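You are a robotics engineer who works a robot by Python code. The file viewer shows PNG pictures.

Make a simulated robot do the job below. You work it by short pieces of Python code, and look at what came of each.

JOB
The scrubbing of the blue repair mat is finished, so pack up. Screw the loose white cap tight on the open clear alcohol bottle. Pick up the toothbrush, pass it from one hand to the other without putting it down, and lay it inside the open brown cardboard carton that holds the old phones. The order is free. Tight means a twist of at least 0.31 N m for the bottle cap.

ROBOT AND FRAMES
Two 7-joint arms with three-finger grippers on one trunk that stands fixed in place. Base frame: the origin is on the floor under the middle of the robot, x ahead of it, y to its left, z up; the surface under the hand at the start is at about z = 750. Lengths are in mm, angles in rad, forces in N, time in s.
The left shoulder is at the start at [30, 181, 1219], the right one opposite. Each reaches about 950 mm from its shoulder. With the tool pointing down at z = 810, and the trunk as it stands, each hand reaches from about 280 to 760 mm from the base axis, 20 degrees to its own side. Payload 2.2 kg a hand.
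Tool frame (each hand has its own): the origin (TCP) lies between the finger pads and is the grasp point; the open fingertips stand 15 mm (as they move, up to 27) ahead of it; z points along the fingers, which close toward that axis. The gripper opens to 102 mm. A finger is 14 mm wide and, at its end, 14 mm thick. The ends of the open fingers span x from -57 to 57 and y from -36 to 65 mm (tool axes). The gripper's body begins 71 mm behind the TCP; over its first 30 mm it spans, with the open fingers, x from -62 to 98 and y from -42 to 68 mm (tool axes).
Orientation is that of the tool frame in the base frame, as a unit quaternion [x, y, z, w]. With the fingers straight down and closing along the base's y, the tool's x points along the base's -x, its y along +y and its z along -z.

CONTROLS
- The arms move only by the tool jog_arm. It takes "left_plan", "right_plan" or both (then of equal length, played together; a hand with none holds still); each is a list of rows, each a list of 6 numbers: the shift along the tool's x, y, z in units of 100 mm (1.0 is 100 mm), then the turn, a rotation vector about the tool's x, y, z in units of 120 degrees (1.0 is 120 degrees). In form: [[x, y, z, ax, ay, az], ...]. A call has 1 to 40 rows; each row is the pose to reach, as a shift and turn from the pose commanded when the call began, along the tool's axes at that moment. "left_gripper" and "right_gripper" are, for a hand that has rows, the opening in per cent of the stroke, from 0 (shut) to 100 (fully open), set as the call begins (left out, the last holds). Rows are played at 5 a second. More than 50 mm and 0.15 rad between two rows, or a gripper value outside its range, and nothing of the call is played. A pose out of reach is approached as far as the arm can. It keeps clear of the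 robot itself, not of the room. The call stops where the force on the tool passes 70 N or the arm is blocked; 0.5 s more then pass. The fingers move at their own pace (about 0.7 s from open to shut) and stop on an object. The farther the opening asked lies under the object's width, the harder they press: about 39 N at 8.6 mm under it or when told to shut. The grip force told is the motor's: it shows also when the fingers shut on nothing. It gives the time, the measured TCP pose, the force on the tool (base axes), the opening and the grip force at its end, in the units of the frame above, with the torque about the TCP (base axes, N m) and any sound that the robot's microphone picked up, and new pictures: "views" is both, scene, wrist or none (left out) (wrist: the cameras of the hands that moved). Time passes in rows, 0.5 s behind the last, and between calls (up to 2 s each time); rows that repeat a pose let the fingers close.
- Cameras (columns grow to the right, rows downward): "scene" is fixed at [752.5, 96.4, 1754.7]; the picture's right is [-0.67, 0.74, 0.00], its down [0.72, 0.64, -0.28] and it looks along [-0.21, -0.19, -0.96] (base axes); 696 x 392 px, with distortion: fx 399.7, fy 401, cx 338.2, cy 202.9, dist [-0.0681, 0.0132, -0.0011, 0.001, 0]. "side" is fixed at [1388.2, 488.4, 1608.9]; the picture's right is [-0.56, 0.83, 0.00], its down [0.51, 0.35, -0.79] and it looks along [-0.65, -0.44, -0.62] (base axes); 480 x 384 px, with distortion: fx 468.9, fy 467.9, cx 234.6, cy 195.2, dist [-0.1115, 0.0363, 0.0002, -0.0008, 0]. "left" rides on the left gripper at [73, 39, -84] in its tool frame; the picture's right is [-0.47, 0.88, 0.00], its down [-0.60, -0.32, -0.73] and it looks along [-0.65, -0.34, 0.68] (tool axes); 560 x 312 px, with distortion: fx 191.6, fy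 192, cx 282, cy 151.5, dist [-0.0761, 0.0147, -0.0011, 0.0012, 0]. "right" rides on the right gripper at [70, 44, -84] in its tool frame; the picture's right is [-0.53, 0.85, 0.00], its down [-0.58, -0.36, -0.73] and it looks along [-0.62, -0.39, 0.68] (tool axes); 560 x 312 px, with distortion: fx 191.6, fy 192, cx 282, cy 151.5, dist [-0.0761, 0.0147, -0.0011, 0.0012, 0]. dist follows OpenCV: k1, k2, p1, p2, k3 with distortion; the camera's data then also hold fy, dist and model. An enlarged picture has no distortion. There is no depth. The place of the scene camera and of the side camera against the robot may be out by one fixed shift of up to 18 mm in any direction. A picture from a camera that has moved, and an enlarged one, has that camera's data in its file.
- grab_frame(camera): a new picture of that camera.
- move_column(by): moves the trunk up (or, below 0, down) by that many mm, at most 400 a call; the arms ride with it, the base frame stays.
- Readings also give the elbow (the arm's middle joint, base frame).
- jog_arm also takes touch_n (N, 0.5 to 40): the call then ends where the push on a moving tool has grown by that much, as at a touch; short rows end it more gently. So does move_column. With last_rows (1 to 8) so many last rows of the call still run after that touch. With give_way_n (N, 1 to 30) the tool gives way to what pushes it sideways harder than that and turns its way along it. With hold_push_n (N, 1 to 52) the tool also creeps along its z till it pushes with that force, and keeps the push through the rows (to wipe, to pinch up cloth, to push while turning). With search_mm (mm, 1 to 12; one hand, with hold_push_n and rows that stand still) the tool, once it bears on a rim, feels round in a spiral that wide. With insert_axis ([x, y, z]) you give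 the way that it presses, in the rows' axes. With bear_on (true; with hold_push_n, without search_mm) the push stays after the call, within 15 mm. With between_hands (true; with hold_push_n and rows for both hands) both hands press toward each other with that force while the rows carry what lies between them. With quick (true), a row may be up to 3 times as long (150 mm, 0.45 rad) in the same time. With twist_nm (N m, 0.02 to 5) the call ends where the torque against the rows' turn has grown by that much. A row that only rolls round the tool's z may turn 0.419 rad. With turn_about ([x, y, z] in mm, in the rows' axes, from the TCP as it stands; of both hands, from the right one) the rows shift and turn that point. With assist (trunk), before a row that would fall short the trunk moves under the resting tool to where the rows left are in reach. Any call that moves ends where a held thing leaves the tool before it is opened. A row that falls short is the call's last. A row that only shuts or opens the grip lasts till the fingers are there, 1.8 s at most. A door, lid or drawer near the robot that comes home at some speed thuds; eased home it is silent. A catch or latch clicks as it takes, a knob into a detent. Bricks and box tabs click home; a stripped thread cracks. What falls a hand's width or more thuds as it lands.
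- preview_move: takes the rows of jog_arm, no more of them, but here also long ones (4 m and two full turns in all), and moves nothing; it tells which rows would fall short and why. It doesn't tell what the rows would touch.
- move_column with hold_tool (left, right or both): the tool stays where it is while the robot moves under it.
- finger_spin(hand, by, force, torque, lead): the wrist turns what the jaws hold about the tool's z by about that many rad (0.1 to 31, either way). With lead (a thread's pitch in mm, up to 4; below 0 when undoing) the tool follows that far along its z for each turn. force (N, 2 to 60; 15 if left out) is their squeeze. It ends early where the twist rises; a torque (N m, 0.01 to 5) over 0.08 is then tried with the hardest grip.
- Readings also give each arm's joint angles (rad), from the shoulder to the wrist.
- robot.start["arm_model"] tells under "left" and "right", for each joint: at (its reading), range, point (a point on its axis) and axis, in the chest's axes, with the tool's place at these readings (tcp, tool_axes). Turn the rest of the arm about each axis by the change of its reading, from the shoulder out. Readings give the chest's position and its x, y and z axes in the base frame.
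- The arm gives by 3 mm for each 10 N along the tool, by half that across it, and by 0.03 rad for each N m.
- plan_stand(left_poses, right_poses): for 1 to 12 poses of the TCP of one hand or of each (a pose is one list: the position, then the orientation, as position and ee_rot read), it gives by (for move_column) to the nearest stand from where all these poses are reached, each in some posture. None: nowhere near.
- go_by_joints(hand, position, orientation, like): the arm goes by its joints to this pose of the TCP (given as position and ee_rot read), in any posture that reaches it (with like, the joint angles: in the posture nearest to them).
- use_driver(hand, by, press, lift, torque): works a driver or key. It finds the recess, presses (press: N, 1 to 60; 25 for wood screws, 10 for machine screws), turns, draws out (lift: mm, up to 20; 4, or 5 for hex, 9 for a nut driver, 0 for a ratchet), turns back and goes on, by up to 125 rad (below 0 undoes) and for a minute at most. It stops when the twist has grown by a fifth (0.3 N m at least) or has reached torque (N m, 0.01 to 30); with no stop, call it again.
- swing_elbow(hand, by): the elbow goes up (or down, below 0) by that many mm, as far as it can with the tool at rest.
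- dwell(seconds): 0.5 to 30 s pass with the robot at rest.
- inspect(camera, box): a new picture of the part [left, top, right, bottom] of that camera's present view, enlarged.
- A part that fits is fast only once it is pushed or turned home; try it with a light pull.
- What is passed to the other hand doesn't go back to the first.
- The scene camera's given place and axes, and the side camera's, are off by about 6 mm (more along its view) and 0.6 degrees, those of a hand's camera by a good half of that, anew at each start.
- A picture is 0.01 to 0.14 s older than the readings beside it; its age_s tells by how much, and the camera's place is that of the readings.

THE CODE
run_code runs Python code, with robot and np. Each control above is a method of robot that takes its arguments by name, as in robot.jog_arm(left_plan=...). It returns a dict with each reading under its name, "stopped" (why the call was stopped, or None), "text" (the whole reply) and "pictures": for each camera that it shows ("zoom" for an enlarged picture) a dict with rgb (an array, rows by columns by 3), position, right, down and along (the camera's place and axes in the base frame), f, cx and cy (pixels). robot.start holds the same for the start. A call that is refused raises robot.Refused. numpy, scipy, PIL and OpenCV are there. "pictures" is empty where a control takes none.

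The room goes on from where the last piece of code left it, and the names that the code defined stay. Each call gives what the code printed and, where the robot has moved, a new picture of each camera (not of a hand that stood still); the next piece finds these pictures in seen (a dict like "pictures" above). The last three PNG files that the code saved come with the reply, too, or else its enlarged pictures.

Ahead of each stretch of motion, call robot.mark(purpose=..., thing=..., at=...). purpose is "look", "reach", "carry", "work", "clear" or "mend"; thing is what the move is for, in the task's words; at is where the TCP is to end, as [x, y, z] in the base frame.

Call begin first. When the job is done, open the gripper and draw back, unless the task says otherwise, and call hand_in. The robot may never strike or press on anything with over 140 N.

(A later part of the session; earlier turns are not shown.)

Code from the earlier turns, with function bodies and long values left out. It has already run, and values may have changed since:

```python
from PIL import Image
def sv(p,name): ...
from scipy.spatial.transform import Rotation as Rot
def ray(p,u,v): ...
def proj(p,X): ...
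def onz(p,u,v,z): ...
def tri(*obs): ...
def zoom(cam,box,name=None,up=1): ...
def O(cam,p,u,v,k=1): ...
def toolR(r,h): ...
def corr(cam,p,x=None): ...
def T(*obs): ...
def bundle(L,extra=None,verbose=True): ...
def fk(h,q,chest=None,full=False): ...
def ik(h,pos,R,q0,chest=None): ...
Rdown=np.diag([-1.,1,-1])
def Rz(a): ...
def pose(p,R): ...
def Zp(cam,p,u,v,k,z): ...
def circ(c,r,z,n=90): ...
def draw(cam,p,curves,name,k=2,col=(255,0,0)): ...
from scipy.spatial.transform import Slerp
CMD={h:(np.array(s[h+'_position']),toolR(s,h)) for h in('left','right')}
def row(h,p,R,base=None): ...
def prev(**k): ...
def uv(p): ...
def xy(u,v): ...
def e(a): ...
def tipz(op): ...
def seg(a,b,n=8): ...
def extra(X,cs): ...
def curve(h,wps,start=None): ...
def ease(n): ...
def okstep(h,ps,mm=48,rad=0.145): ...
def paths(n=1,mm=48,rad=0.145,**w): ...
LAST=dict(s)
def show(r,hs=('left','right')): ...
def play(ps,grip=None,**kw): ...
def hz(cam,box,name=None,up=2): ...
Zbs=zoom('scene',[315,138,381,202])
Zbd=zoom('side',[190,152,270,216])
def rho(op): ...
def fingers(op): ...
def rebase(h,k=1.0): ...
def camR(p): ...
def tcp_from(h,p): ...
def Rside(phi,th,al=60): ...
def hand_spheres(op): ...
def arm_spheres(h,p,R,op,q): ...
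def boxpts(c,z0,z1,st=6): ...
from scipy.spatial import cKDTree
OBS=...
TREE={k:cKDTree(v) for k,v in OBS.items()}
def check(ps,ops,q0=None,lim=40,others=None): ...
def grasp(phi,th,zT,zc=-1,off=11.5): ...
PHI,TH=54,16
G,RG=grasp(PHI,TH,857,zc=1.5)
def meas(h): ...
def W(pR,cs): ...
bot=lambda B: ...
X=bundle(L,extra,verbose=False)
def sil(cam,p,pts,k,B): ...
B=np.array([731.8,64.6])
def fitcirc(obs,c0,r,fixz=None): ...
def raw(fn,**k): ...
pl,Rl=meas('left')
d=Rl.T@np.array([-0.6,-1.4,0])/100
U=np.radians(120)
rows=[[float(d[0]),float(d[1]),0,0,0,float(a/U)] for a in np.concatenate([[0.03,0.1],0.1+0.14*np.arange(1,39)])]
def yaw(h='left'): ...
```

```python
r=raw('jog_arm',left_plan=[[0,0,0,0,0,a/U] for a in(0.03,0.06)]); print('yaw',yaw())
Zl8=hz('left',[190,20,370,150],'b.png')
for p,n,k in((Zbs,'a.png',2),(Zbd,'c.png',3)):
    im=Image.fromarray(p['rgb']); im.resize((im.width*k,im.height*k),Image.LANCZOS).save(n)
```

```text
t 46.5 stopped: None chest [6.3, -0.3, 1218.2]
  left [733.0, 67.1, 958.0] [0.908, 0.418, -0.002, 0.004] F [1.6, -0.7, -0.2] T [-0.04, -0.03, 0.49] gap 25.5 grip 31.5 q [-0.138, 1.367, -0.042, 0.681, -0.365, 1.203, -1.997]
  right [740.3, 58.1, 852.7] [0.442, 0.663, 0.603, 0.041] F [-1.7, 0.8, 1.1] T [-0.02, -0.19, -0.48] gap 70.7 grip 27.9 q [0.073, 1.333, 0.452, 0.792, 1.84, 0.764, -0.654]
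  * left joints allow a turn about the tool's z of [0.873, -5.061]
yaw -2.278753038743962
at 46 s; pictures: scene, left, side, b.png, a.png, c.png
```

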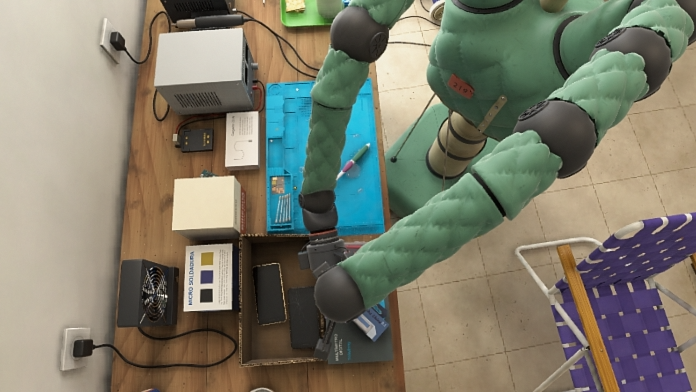

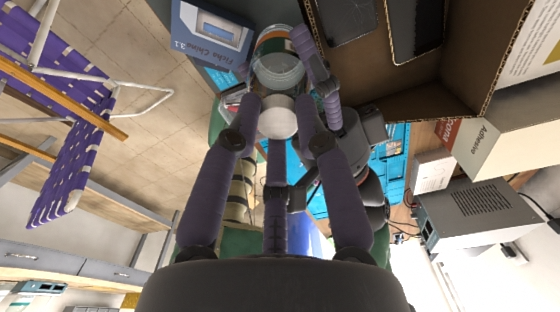

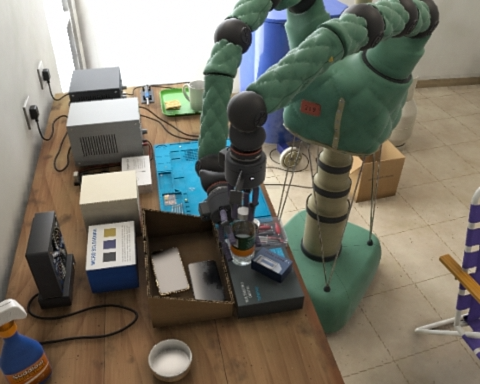

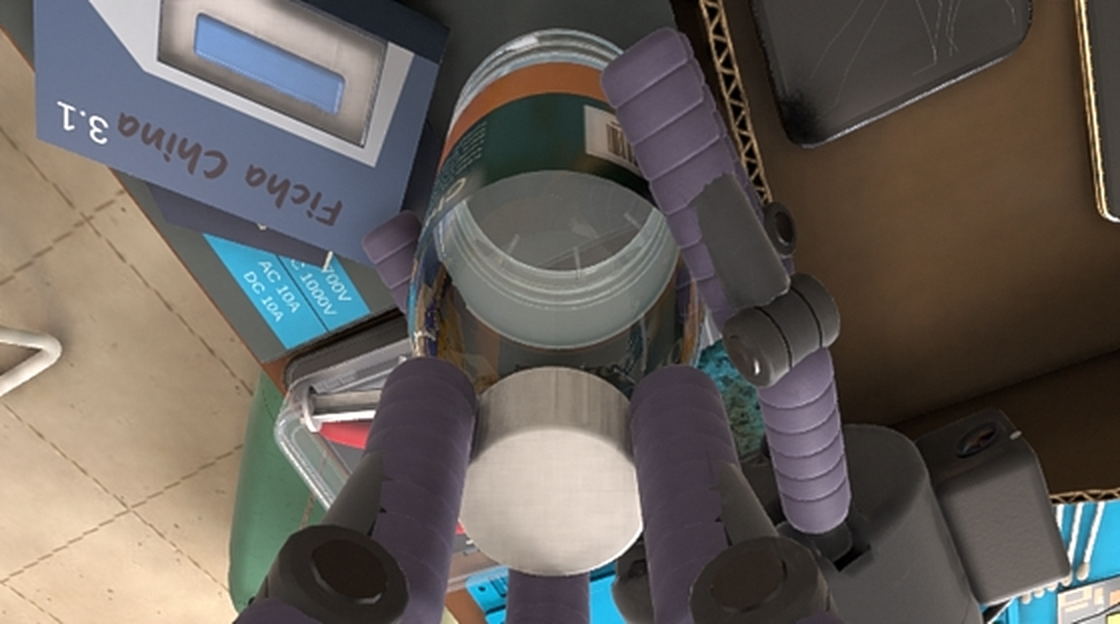

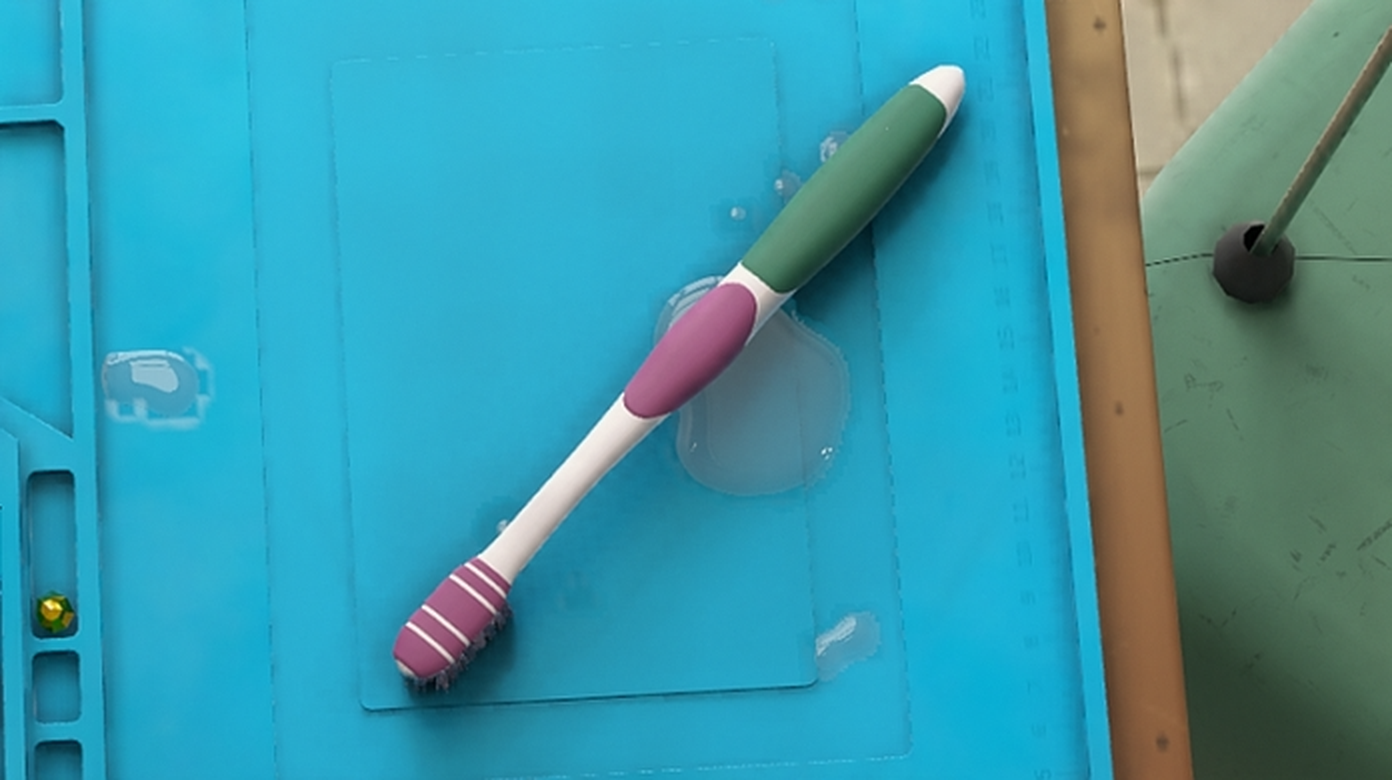

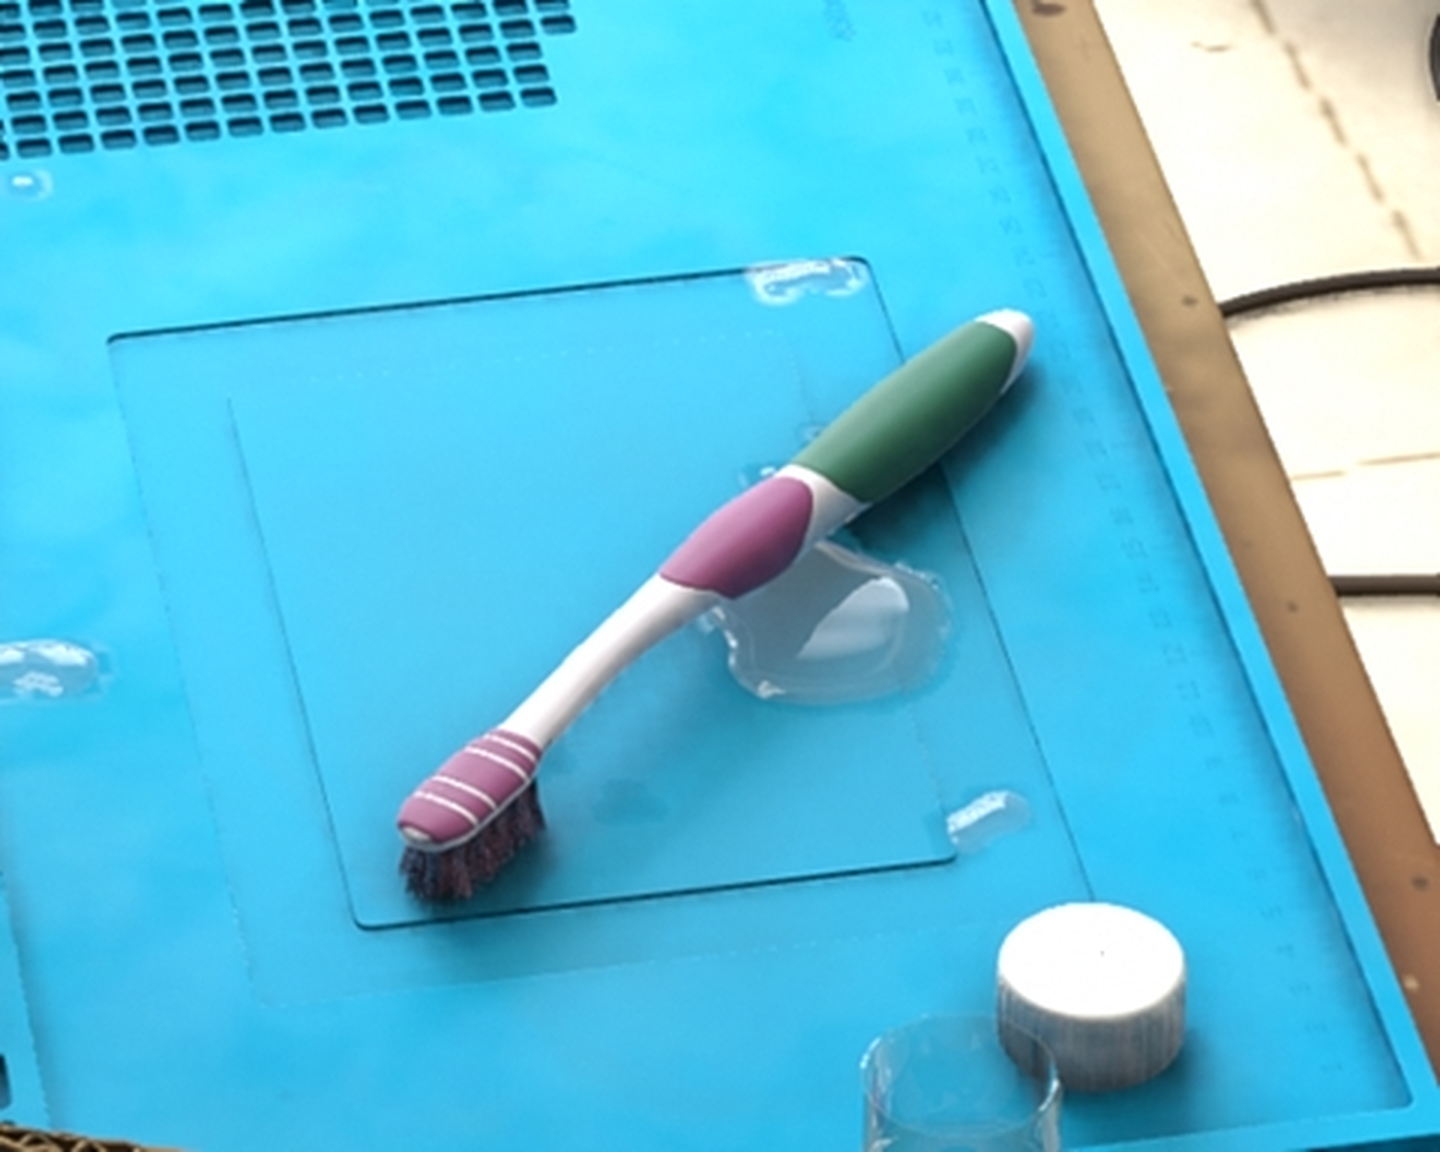

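```python
def midline(p,k,a,b,n=30,half=60):
    im=np.array(Image.fromarray(p['rgb']).resize((p['rgb'].shape[1]*k,p['rgb'].shape[0]*k),Image.LANCZOS)).astype(float)
    m=((im[...,2]-im[...,0]<45)|(im[...,2]<im[...,1]*0.93)).astype(np.uint8)
    a=np.array(a,float);b=np.array(b,float);d=(b-a)/np.linalg.norm(b-a);nn=np.array([-d[1],d[0]]);out=[]
    for c in np.linspace(a,b,n):
        t=np.arange(-half,half+1);P=(c+t[:,None]*nn).round().astype(int);v=m[P[:,1],P[:,0]]
        runs=np.split(t,np.where(np.diff(v)!=0)[0]+1);runs=[r_ for r_ in runs if v[r_[0]+half]]
        if runs:
            r_=max(runs,key=len); out.append((*(c+r_.mean()*nn),len(r_)))
    return np.array(out)
ms=midline(Zbs,2,(950,80),(490,577),24); md=midline(Zbd,3,(1024,320),(505,745),60,80)
dense=np.stack([np.interp(np.linspace(0,len(md)-1,600),np.arange(len(md)),md[:,i]) for i in range(3)],1)
cs_,cd_=corr('scene',Zbs),corr('side',Zbd)
RD=np.array([ray(cd_,(u+.5)/3-.5,(v+.5)/3-.5)[1] for u,v,_ in dense]); BR=[]
for u,v,w in ms:
    o,d=ray(cs_,(u+.5)/2-.5,(v+.5)/2-.5); n_=np.cross(RD,d); dist=np.abs(n_@(cd_['position']-o))/np.linalg.norm(n_,axis=1); j=dist.argmin()
    P,er=T(O('scene',Zbs,u,v,2),O('side',Zbd,*dense[j,:2],3))
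    w1=w/2/Zbs['f']*((P-o)@cs_['along']); w2=dense[j,2]/3/Zbd['f']*((P-cd_['position'])@cd_['along'])
    BR.append((*P,w1,w2)); print(P.round(1),round(w1,1),round(w2,1),er)
BR=np.array(BR)
print(T(O('scene',Zbs,958,70,2),O('side',Zbd,1026,317,3)),T(O('scene',Zbs,402,672,2),O('side',Zbd,412,838,3)),X['rc1'],X['rc2'])
```

```text
[ 375.4 -151.4  759.8] 7.7 5.6 [0.0, 0.0]
[ 382.6 -150.9  760.7] 11.7 9.9 [0.0, 0.0]
[ 388.7 -151.1  758.6] 13.9 13.3 [0.0, 0.0]
[ 395.6 -150.8  758.7] 15.2 15.1 [0.0, 0.0]
[ 402.2 -150.8  758.3] 16.0 16.8 [0.0, 0.0]
[ 409.2 -150.8  758.8] 15.8 17.0 [0.0, 0.0]
[ 416.4 -148.9  760. ] 19.0 19.0 [0.0, 0.0]
[ 422.7 -150.1  758.9] 16.4 18.3 [0.0, 0.0]
[ 429.4 -150.5  758.7] 15.1 17.4 [0.0, 0.0]
[ 436.6 -150.6  760.4] 13.1 15.2 [0.0, 0.0]
[ 446.  -145.3  768.3] 19.8 14.1 [0.0, 0.0]
[ 453.2 -145.5  770.5] 21.3 12.5 [0.0, 0.0]
[ 458.  -147.1  764.6] 21.8 19.0 [0.0, 0.0]
[ 465.8 -145.7  768.5] 21.0 17.2 [0.0, 0.0]
[ 472.  -148.5  768. ] 14.2 13.2 [0.0, 0.0]
[ 478.7 -149.3  768.7] 10.7 10.2 [0.0, 0.0]
[ 485.4 -148.9  769.2] 9.4 8.8 [0.0, 0.0]
[ 491.9 -149.1  769.3] 8.5 7.9 [0.0, 0.0]
[ 498.5 -148.9  769.6] 7.7 7.4 [0.0, 0.0]
[ 504.9 -148.9  769.4] 7.7 7.2 [0.0, 0.0]
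[ 511.3 -148.7  769.3] 7.7 7.3 [0.0, 0.0]
[ 517.7 -148.4  768.9] 7.9 7.4 [0.0, 0.0]
[ 524.  -148.2  768.2] 8.3 7.7 [0.0, 0.0]
[ 529.8 -148.7  765.7] 10.6 9.8 [0.0, 0.0]
(array([ 372.478, -151.589,  759.569]), [0.2, 0.2]) (array([ 558.269, -148.006,  766.996]), [0.2, 0.2]) [498.252 -83.317 752.345] [496.596 -58.142 752.767]
at 46 s; pictures: none, as the robot has not moved
```

```python
robot.mark(purpose='clear',thing='white cap',at=[733,67,1000])
r=raw('jog_arm',left_plan=[[0]*6],left_gripper=42)
if r['left_finger_gap']>37:
    CMD['left']=meas('left'); p0,R0=CMD['left']
    pl_=paths(n=4,left=[(p0+[-3,0,42],R0)])['left']
    r=play({'left':pl_,'right':[CMD['right']]*4},{'right':86})
Zd12=zoom('side',[200,180,290,280],'a.png',3); Zr5=hz('right',[150,0,470,200],'b.png'); Zl9=hz('left',[200,10,360,130],'c.png')
```

```text
t 47.2 stopped: None chest [6.2, -0.2, 1218.2]
  left [732.9, 66.6, 958.3] [0.914, 0.407, -0.002, 0.003] F [-0.2, -0.6, 0.2] T [-0.03, 0.01, 0.0] gap 40.9 grip 0.1 q [-0.138, 1.37, -0.044, 0.677, -0.365, 1.208, -2.023]
  right [739.9, 58.3, 852.5] [0.44, 0.665, 0.603, 0.033] F [1.1, 0.3, 0.2] T [0.07, -0.02, -0.02] gap 70.7 grip 28.4 q [0.077, 1.342, 0.436, 0.791, 1.808, 0.77, -0.628]
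  * left joints allow a turn about the tool's z of [0.873, -5.061]
t 48.5 stopped: None chest [6.2, -0.3, 1218.2]
  left [729.6, 67.2, 999.0] [0.914, 0.407, -0.002, 0.003] F [0.1, -0.5, 0.8] T [-0.04, -0.01, 0.0] gap 40.9 grip 0.1 q [-0.159, 1.295, -0.045, 0.721, -0.358, 1.243, -2.018]
  right [739.9, 58.2, 852.5] [0.44, 0.664, 0.604, 0.034] F [-0.4, 0.1, 0.4] T [0.02, 0.01, 0.05] gap 85.8 grip 0.0 q [0.077, 1.342, 0.436, 0.791, 1.808, 0.77, -0.627]
  * left joints allow a turn about the tool's z of [0.873, -5.061]
  * right joints allow a turn about the tool's z of [3.665, -2.618]
  err left [-0.3  0.6 -1.3] [0. 0. 0.]
  err right [-1.083  0.866  0.862] [ 0.009 -0.    -0.015]
at 48 s; pictures: scene, right, left, side, a.png, b.png, c.png
```

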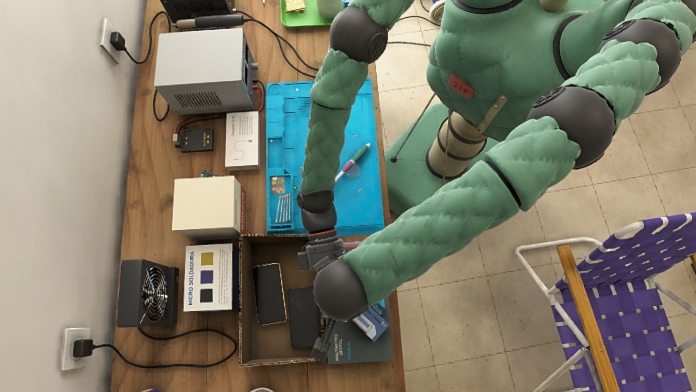

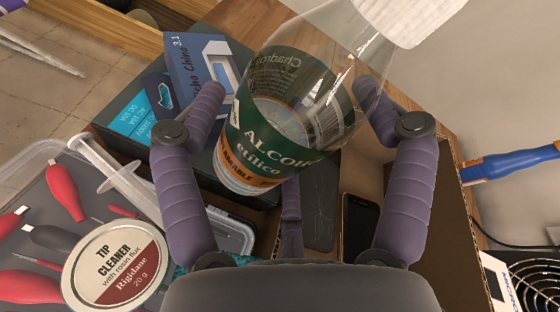

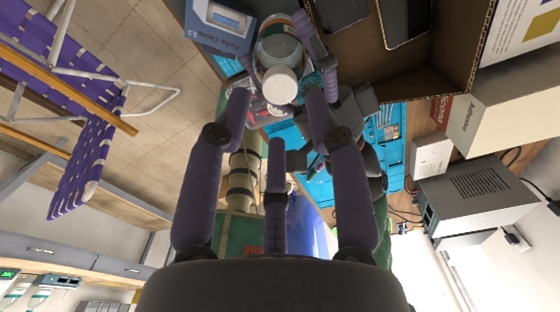

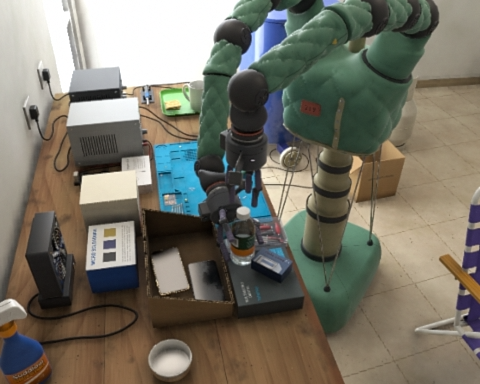

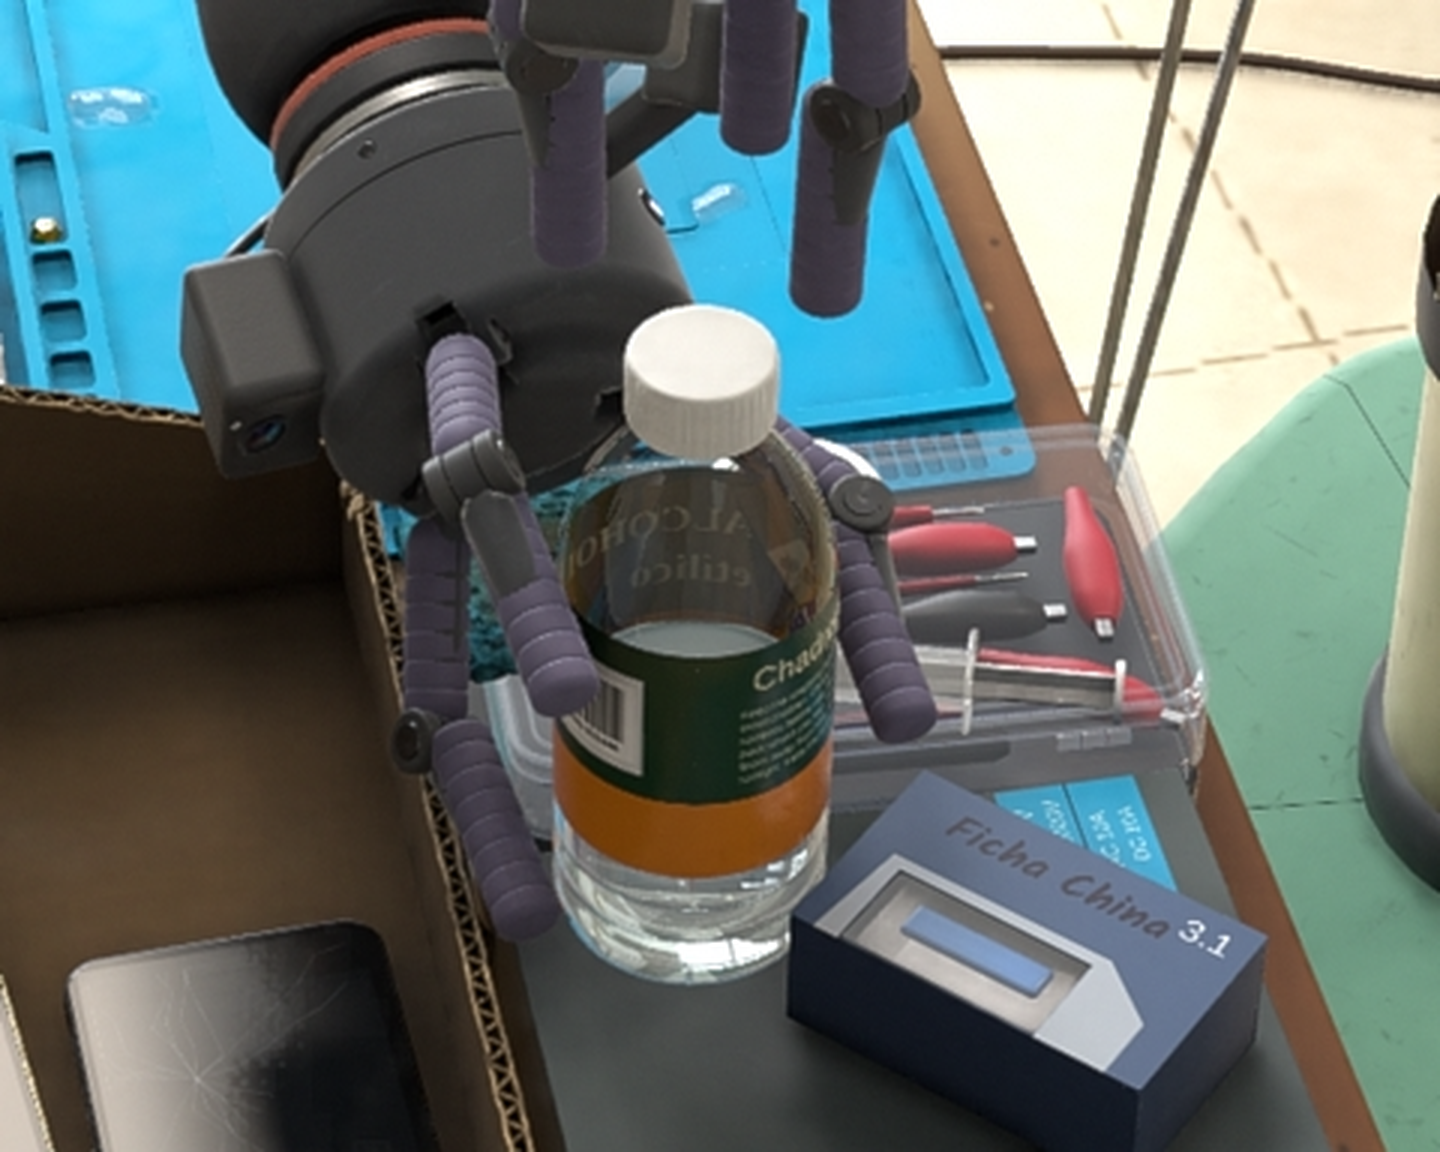

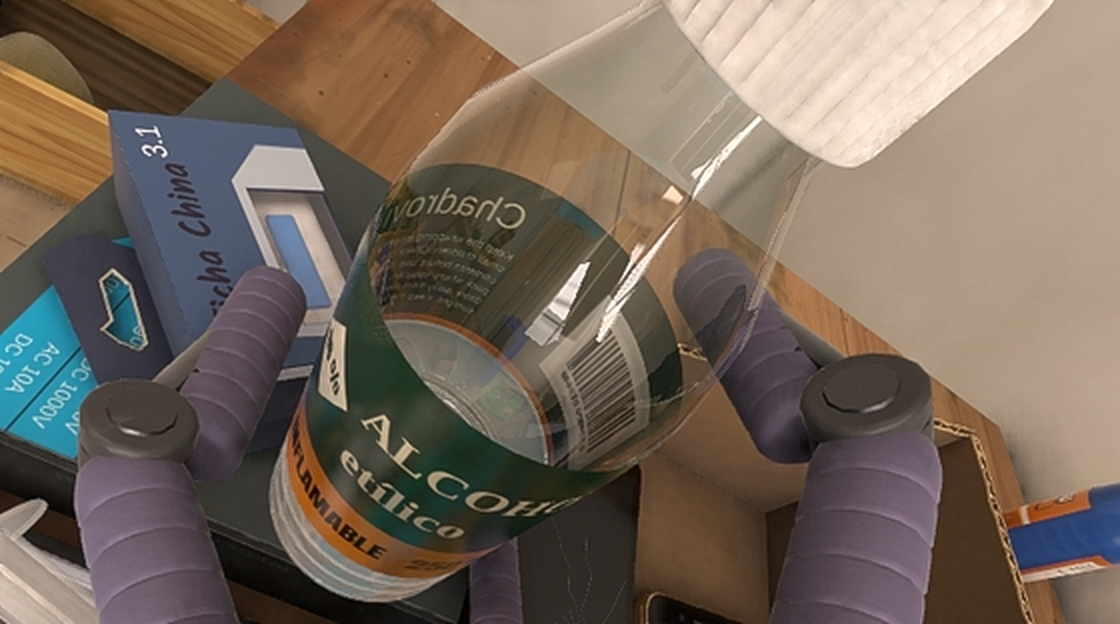

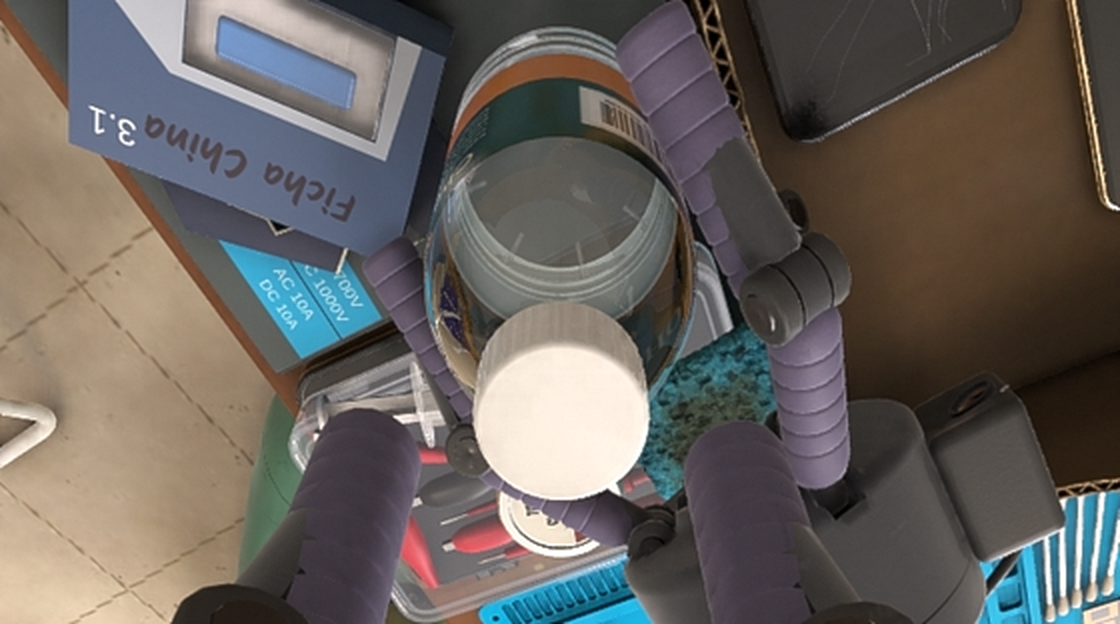

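```python
def Rx(a): return Rot.from_euler('x',a,degrees=True).as_matrix()
OBS['bottle']=np.vstack([OBS['bottle']]+[circ(B,14.3,z,30) for z in(928,935,943)]); TREE['bottle']=cKDTree(OBS['bottle'])
TAIL=np.array([372.5,-151.5,759.3]); AZ=1.1; bd=e(AZ); bn=e(AZ+90)
Rpick=Rz(AZ-120)@Rdown
PK=TAIL+bd*95-bn*3.8; PK[2]=783
HO=np.array([520,-150,885.])   # brush point s=95 at the hand-over
RhL=Rz(AZ)@Rx(-45)@Rz(-120)@Rdown; RhR=Rside(AZ+90,45,90)
hL=HO-RhL[:,2]*16; hR=HO-bd*65-RhR[:,2]*19
WAIT=np.array([485,-275,930.])
rebase('right',0.5)
p0=CMD['right'][0]; rt=e(PHI-90)
pR=paths(right=[(p0-RG[:,2]*25+[0,0,8]+rt*1.5,RG),(p0-RG[:,2]*75+[0,0,20]+rt*2,RG),([600,-120,925],Slerp([0,1],Rot.from_matrix([RG,RhR]))(0.45).as_matrix()),(WAIT,RhR)],n=16)['right']
pL=paths(n=15,left=[([640,20,1000],Rz(-127)@Rdown),([500,-115,900],Rpick),([PK[0],PK[1],825],Rpick)])['left']
lag=5
P4={'left':[CMD['left']]*lag+pL,'right':pR+[pR[-1]]*(lag+len(pL)-len(pR))}
q=check(P4,{'left':41,'right':86}); prev(**P4)
print('pick'); q=check({'left':[(PK,Rpick)],'right':[(WAIT,RhR)]},{'left':41,'right':86},q)
print('handover'); q=check({'left':[(hL,RhL)],'right':[(hR,RhR)]},{'left':20,'right':38},q)
for tilt in(0,8):
    Rpl=Rz(45.2)@Rx(-tilt)@Rdown; PL=np.array([*xy(48,50),784])
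    print('place',PL); check({'left':[(hL+[-60,150,80],RhL)]*2,'right':[(PL+[-30,0,80],Rpl),(PL,Rpl)]},{'left':40,'right':38},q)
    prev(right=[(WAIT,RhR),(hR,RhR),(PL+[-30,0,80],Rpl),(PL,Rpl)],left=[(PK,Rpick),(hL,RhL)]+[(hL+[-60,150,80],RhL)]*2)
```

```text
{('left', 'bottle'): (29.1, 5, 'finger'), ('right', 'bottle'): (3.1, 0, 'finger'), ('right', 'ficha'): (20.9, 0, 'finger'), ('right', 'tin'): (32.0, 0, 'body'), ('right', 'sponge'): (13.1, 1, 'knuckle'), ('right', 'carton'): (9.1, 0, 'finger'), ('right', 'multi'): (7.4, 0, 'finger'), ('right', 'case'): (16.6, 0, 'knuckle'), 'LR': (10.9, 18, 'box', 'finger')}
 q {'left': array([-0.537,  1.133,  0.41 ,  1.269, -0.559,  0.588, -1.03 ]), 'right': array([ 0.556,  0.601,  0.455,  1.4  ,  0.435,  0.984, -0.87 ])}
every row is in reach
pick
{('left', 'mat'): (0.9, 0, 'finger'), 'LR': (24.9, 0, 'wrist', 'finger')}
 q {'left': array([-0.512,  1.227,  0.415,  1.199, -0.599,  0.558, -1.011]), 'right': array([ 0.556,  0.601,  0.455,  1.4  ,  0.435,  0.984, -0.87 ])}
handover
{'LR': (12.3, 0, 'finger', 'finger')}
 q {'left': array([-0.193,  0.626,  1.156,  0.827,  0.826,  0.594, -2.596]), 'right': array([ 0.42 ,  0.551,  0.61 ,  1.543,  0.603,  0.734, -0.948])}
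place [718.516 -80.454 784.   ]
{('right', 'sponge'): (12.6, 1, 'knuckle'), ('right', 'carton'): (5.0, 1, 'knuckle'), ('right', 'case'): (23.7, 1, 'knuckle'), ('right', 'mat'): (20.9, 1, 'finger'), 'LR': (104.2, 1, 'box', 'forearm')}
 q {'left': array([ 0.045,  0.102,  1.214,  1.271,  0.718,  0.696, -2.715]), 'right': array([-0.036,  1.73 , -0.038,  0.39 , -0.394,  1.105, -0.566])}
every row is in reach
place [718.516 -80.454 784.   ]
{('right', 'sponge'): (10.2, 1, 'knuckle'), ('right', 'carton'): (1.0, 1, 'knuckle'), ('right', 'case'): (20.6, 1, 'knuckle'), ('right', 'mat'): (21.6, 1, 'finger'), 'LR': (105.0, 1, 'box', 'forearm')}
 q {'left': array([ 0.045,  0.102,  1.214,  1.271,  0.718,  0.696, -2.715]), 'right': array([-0.068,  1.529,  0.18 ,  0.516, -0.579,  0.926, -0.382])}
every row is in reach
at 48 s; pictures: scene, side
```

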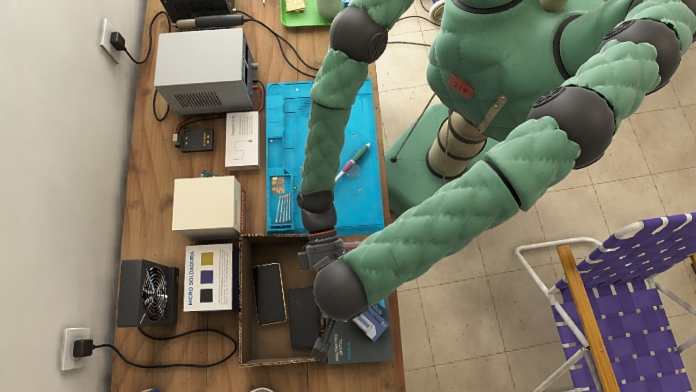

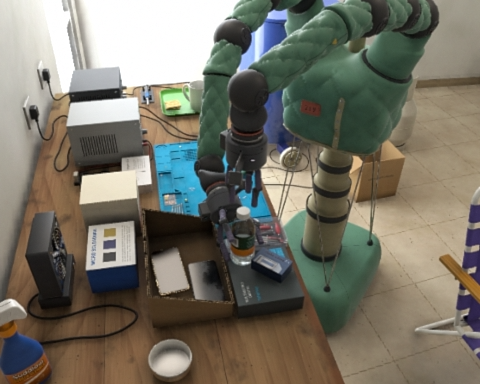

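```python
WAIT=np.array([460,-315,915.])
pR=paths(right=[(p0-RG[:,2]*25+[0,0,8]+rt*1.5,RG),(p0-RG[:,2]*75+[0,0,20]+rt*2,RG),([600,-120,915],Slerp([0,1],Rot.from_matrix([RG,RhR]))(0.38).as_matrix()),(WAIT,RhR)],n=17)['right']
pL=paths(n=15,left=[([640,25,1000],Rz(-127)@Rdown),([500,-110,900],Rpick),([PK[0],PK[1],825],Rpick)])['left']
lag=6
P4={'left':[CMD['left']]*lag+pL,'right':pR+[pR[-1]]*(lag+len(pL)-len(pR))}
q=check(P4,{'left':41,'right':86}); rr=prev(**P4)
if 'every row' in rr['text']:
    robot.mark(purpose='reach',thing='toothbrush',at=[float(x) for x in PK])
    r=play(P4,views='wrist')
    Zl10=hz('left',[130,0,430,170]); Zr6=hz('right',[130,0,430,170]); Zd13=zoom('side',[190,140,280,216])
    line=np.array([[372.5,-151.6,759.5],[402,-150.9,758.7],[430,-150.4,759.5],[445,-150,762],[460,-149.7,765.5],[479,-149.3,768.7],[505,-148.9,769.4],[530,-148.5,768],[558.3,-148,767]])
    line=np.stack([np.interp(np.linspace(372.5,558.3,38),line[:,0],line[:,i]) for i in range(3)],1)
    draw('left',Zl10,[line]+W(meas('left'),fingers(41)),'a.png'); draw('right',Zr6,[line],'b.png'); draw('side',Zd13,[line]+W(meas('left'),fingers(41)),'c.png',3)
```

```text
{('left', 'bottle'): (29.0, 6, 'finger'), ('right', 'bottle'): (3.1, 0, 'finger'), ('right', 'ficha'): (20.7, 0, 'finger'), ('right', 'tin'): (31.8, 0, 'body'), ('right', 'sponge'): (13.0, 1, 'knuckle'), ('right', 'carton'): (9.0, 0, 'finger'), ('right', 'multi'): (7.3, 0, 'finger'), ('right', 'case'): (16.4, 0, 'knuckle'), 'LR': (29.5, 0, 'finger', 'camera')}
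 q {'left': array([-0.537,  1.133,  0.41 ,  1.269, -0.559,  0.588, -1.03 ]), 'right': array([ 0.648,  0.608,  0.456,  1.383,  0.396,  1.015, -0.93 ])}
every row is in reach
t 53.8 stopped: None chest [4.2, -3.4, 1218.7]
  left [465.0, -153.0, 824.2] [0.861, 0.509, 0.002, 0.001] F [0.4, 0.8, -0.4] T [-0.03, 0.05, 0.01] gap 40.9 grip 0.1 q [-0.534, 1.114, 0.438, 1.265, -0.574, 0.579, -1.016]
  right [459.1, -315.9, 915.9] [-0.007, 0.924, 0.383, -0.002] F [-1.1, 0.3, 0.5] T [-0.03, -0.02, 0.01] gap 85.8 grip 0.1 q [0.649, 0.581, 0.494, 1.377, 0.403, 1.009, -0.935]
  * left joints allow a turn about the tool's z of [1.92, -4.189]
  * right joints allow a turn about the tool's z of [3.84, -2.094]
  err left [-2.555  0.476 -0.8  ] [ 0.    -0.004  0.001]
  err right [-0.9 -0.9  0.9] [ 0.001 -0.002 -0.005]
at 54 s; pictures: scene, right, left, side, a.png, b.png, c.png
```

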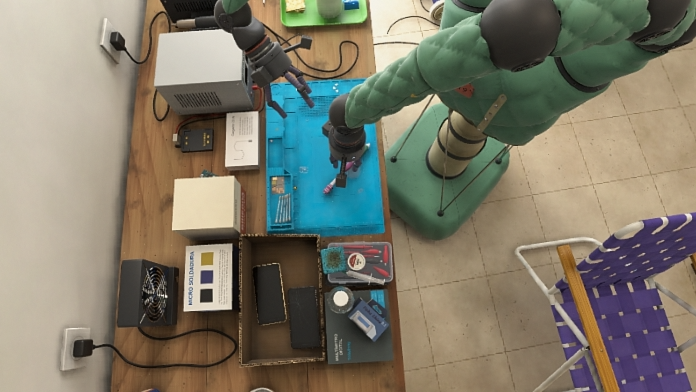

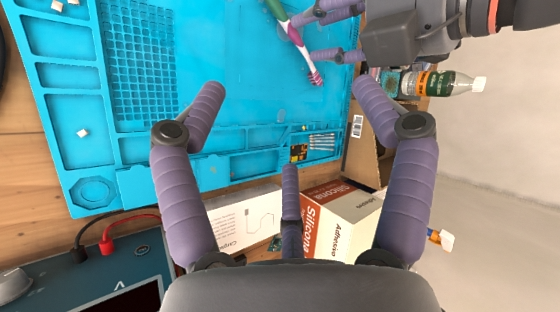

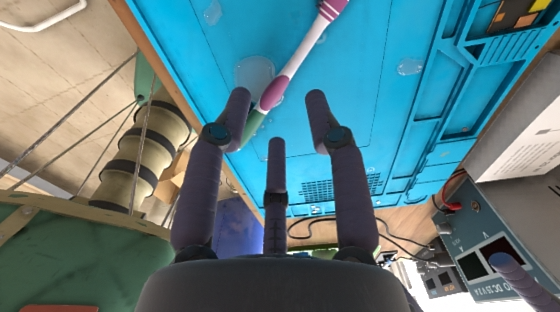

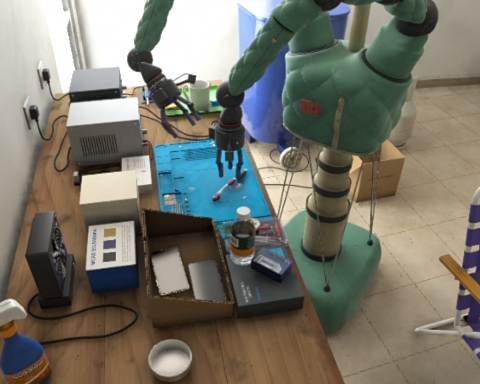

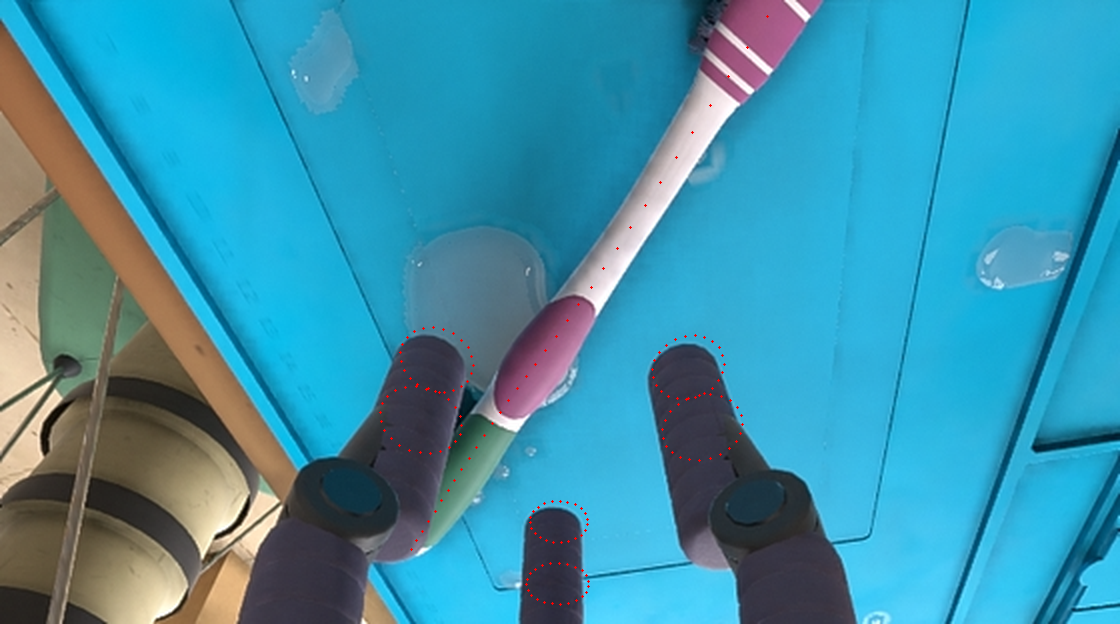

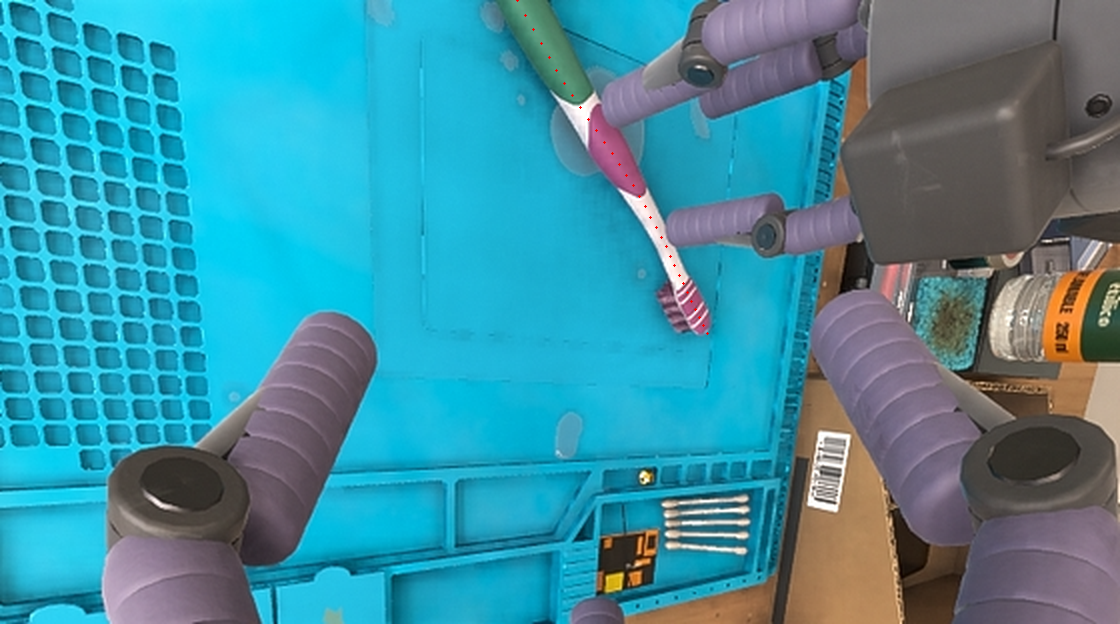

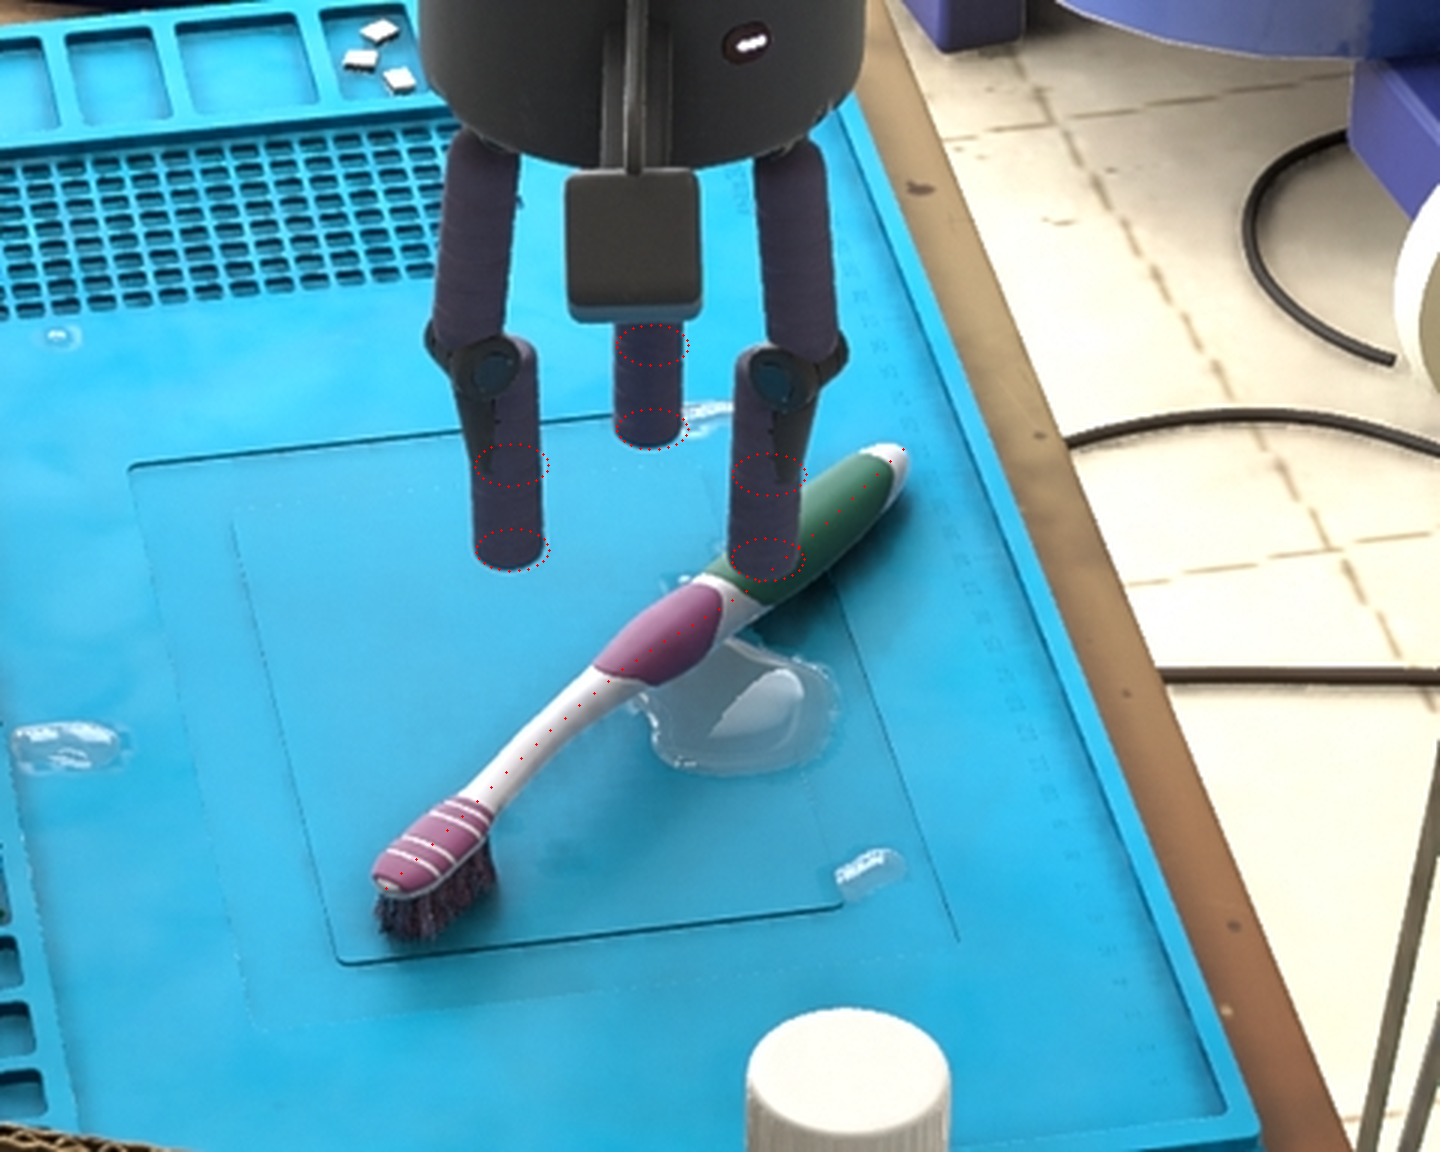

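```python
rebase('left',0.7)
PK=np.array([466.0,-153.3,781.5])
r=play(paths(n=4,left=[(PK,Rpick)]))
if r['stopped'] is None and np.linalg.norm(r['left_ft_force'])<3:
    r=play({'left':[CMD['left']]},{'left':10})
Zl11=hz('left',[170,30,390,170],'a.png'); Zr7=hz('right',[220,0,380,100],'b.png'); Zd14=zoom('side',[190,140,280,216],'c.png',3)
```

```text
t 54.9 stopped: None chest [4.3, -3.5, 1218.7]
  left [467.0, -152.9, 780.7] [0.861, 0.509, 0.002, -0.001] F [0.2, -0.3, -0.5] T [0.01, 0.0, -0.03] gap 40.9 grip 0.1 q [-0.508, 1.215, 0.442, 1.189, -0.611, 0.555, -1.002]
  right [459.1, -315.9, 916.0] [-0.007, 0.924, 0.383, -0.002] F [0.5, 0.5, -0.8] T [0.03, 0.02, -0.01] gap 85.8 grip 0.0 q [0.649, 0.579, 0.494, 1.377, 0.403, 1.009, -0.935]
  * left joints allow a turn about the tool's z of [1.92, -4.189]
  err left [ 1.   0.4 -0.8] [ 0.004 -0.002  0.001]
t 55.9 stopped: None chest [4.3, -3.5, 1218.7]
  left [468.2, -153.3, 780.3] [0.86, 0.51, -0.004, -0.001] F [0.3, -0.4, 0.1] T [-0.02, -0.01, -0.01] gap 16.4 grip 33.9 q [-0.504, 1.218, 0.436, 1.187, -0.593, 0.555, -1.021]
  right [459.1, -315.9, 915.9] [-0.007, 0.924, 0.383, -0.002] F [-0.1, 0.1, 0.5] T [-0.01, 0.03, 0.01] gap 85.8 grip 0.0 q [0.649, 0.581, 0.494, 1.377, 0.403, 1.009, -0.935]
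  * left joints allow a turn about the tool's z of [1.92, -4.189]
  err left [ 2.2  0.  -1.2] [-0.002  0.008  0.004]
at 56 s; pictures: scene, left, side, a.png, b.png, c.png
```

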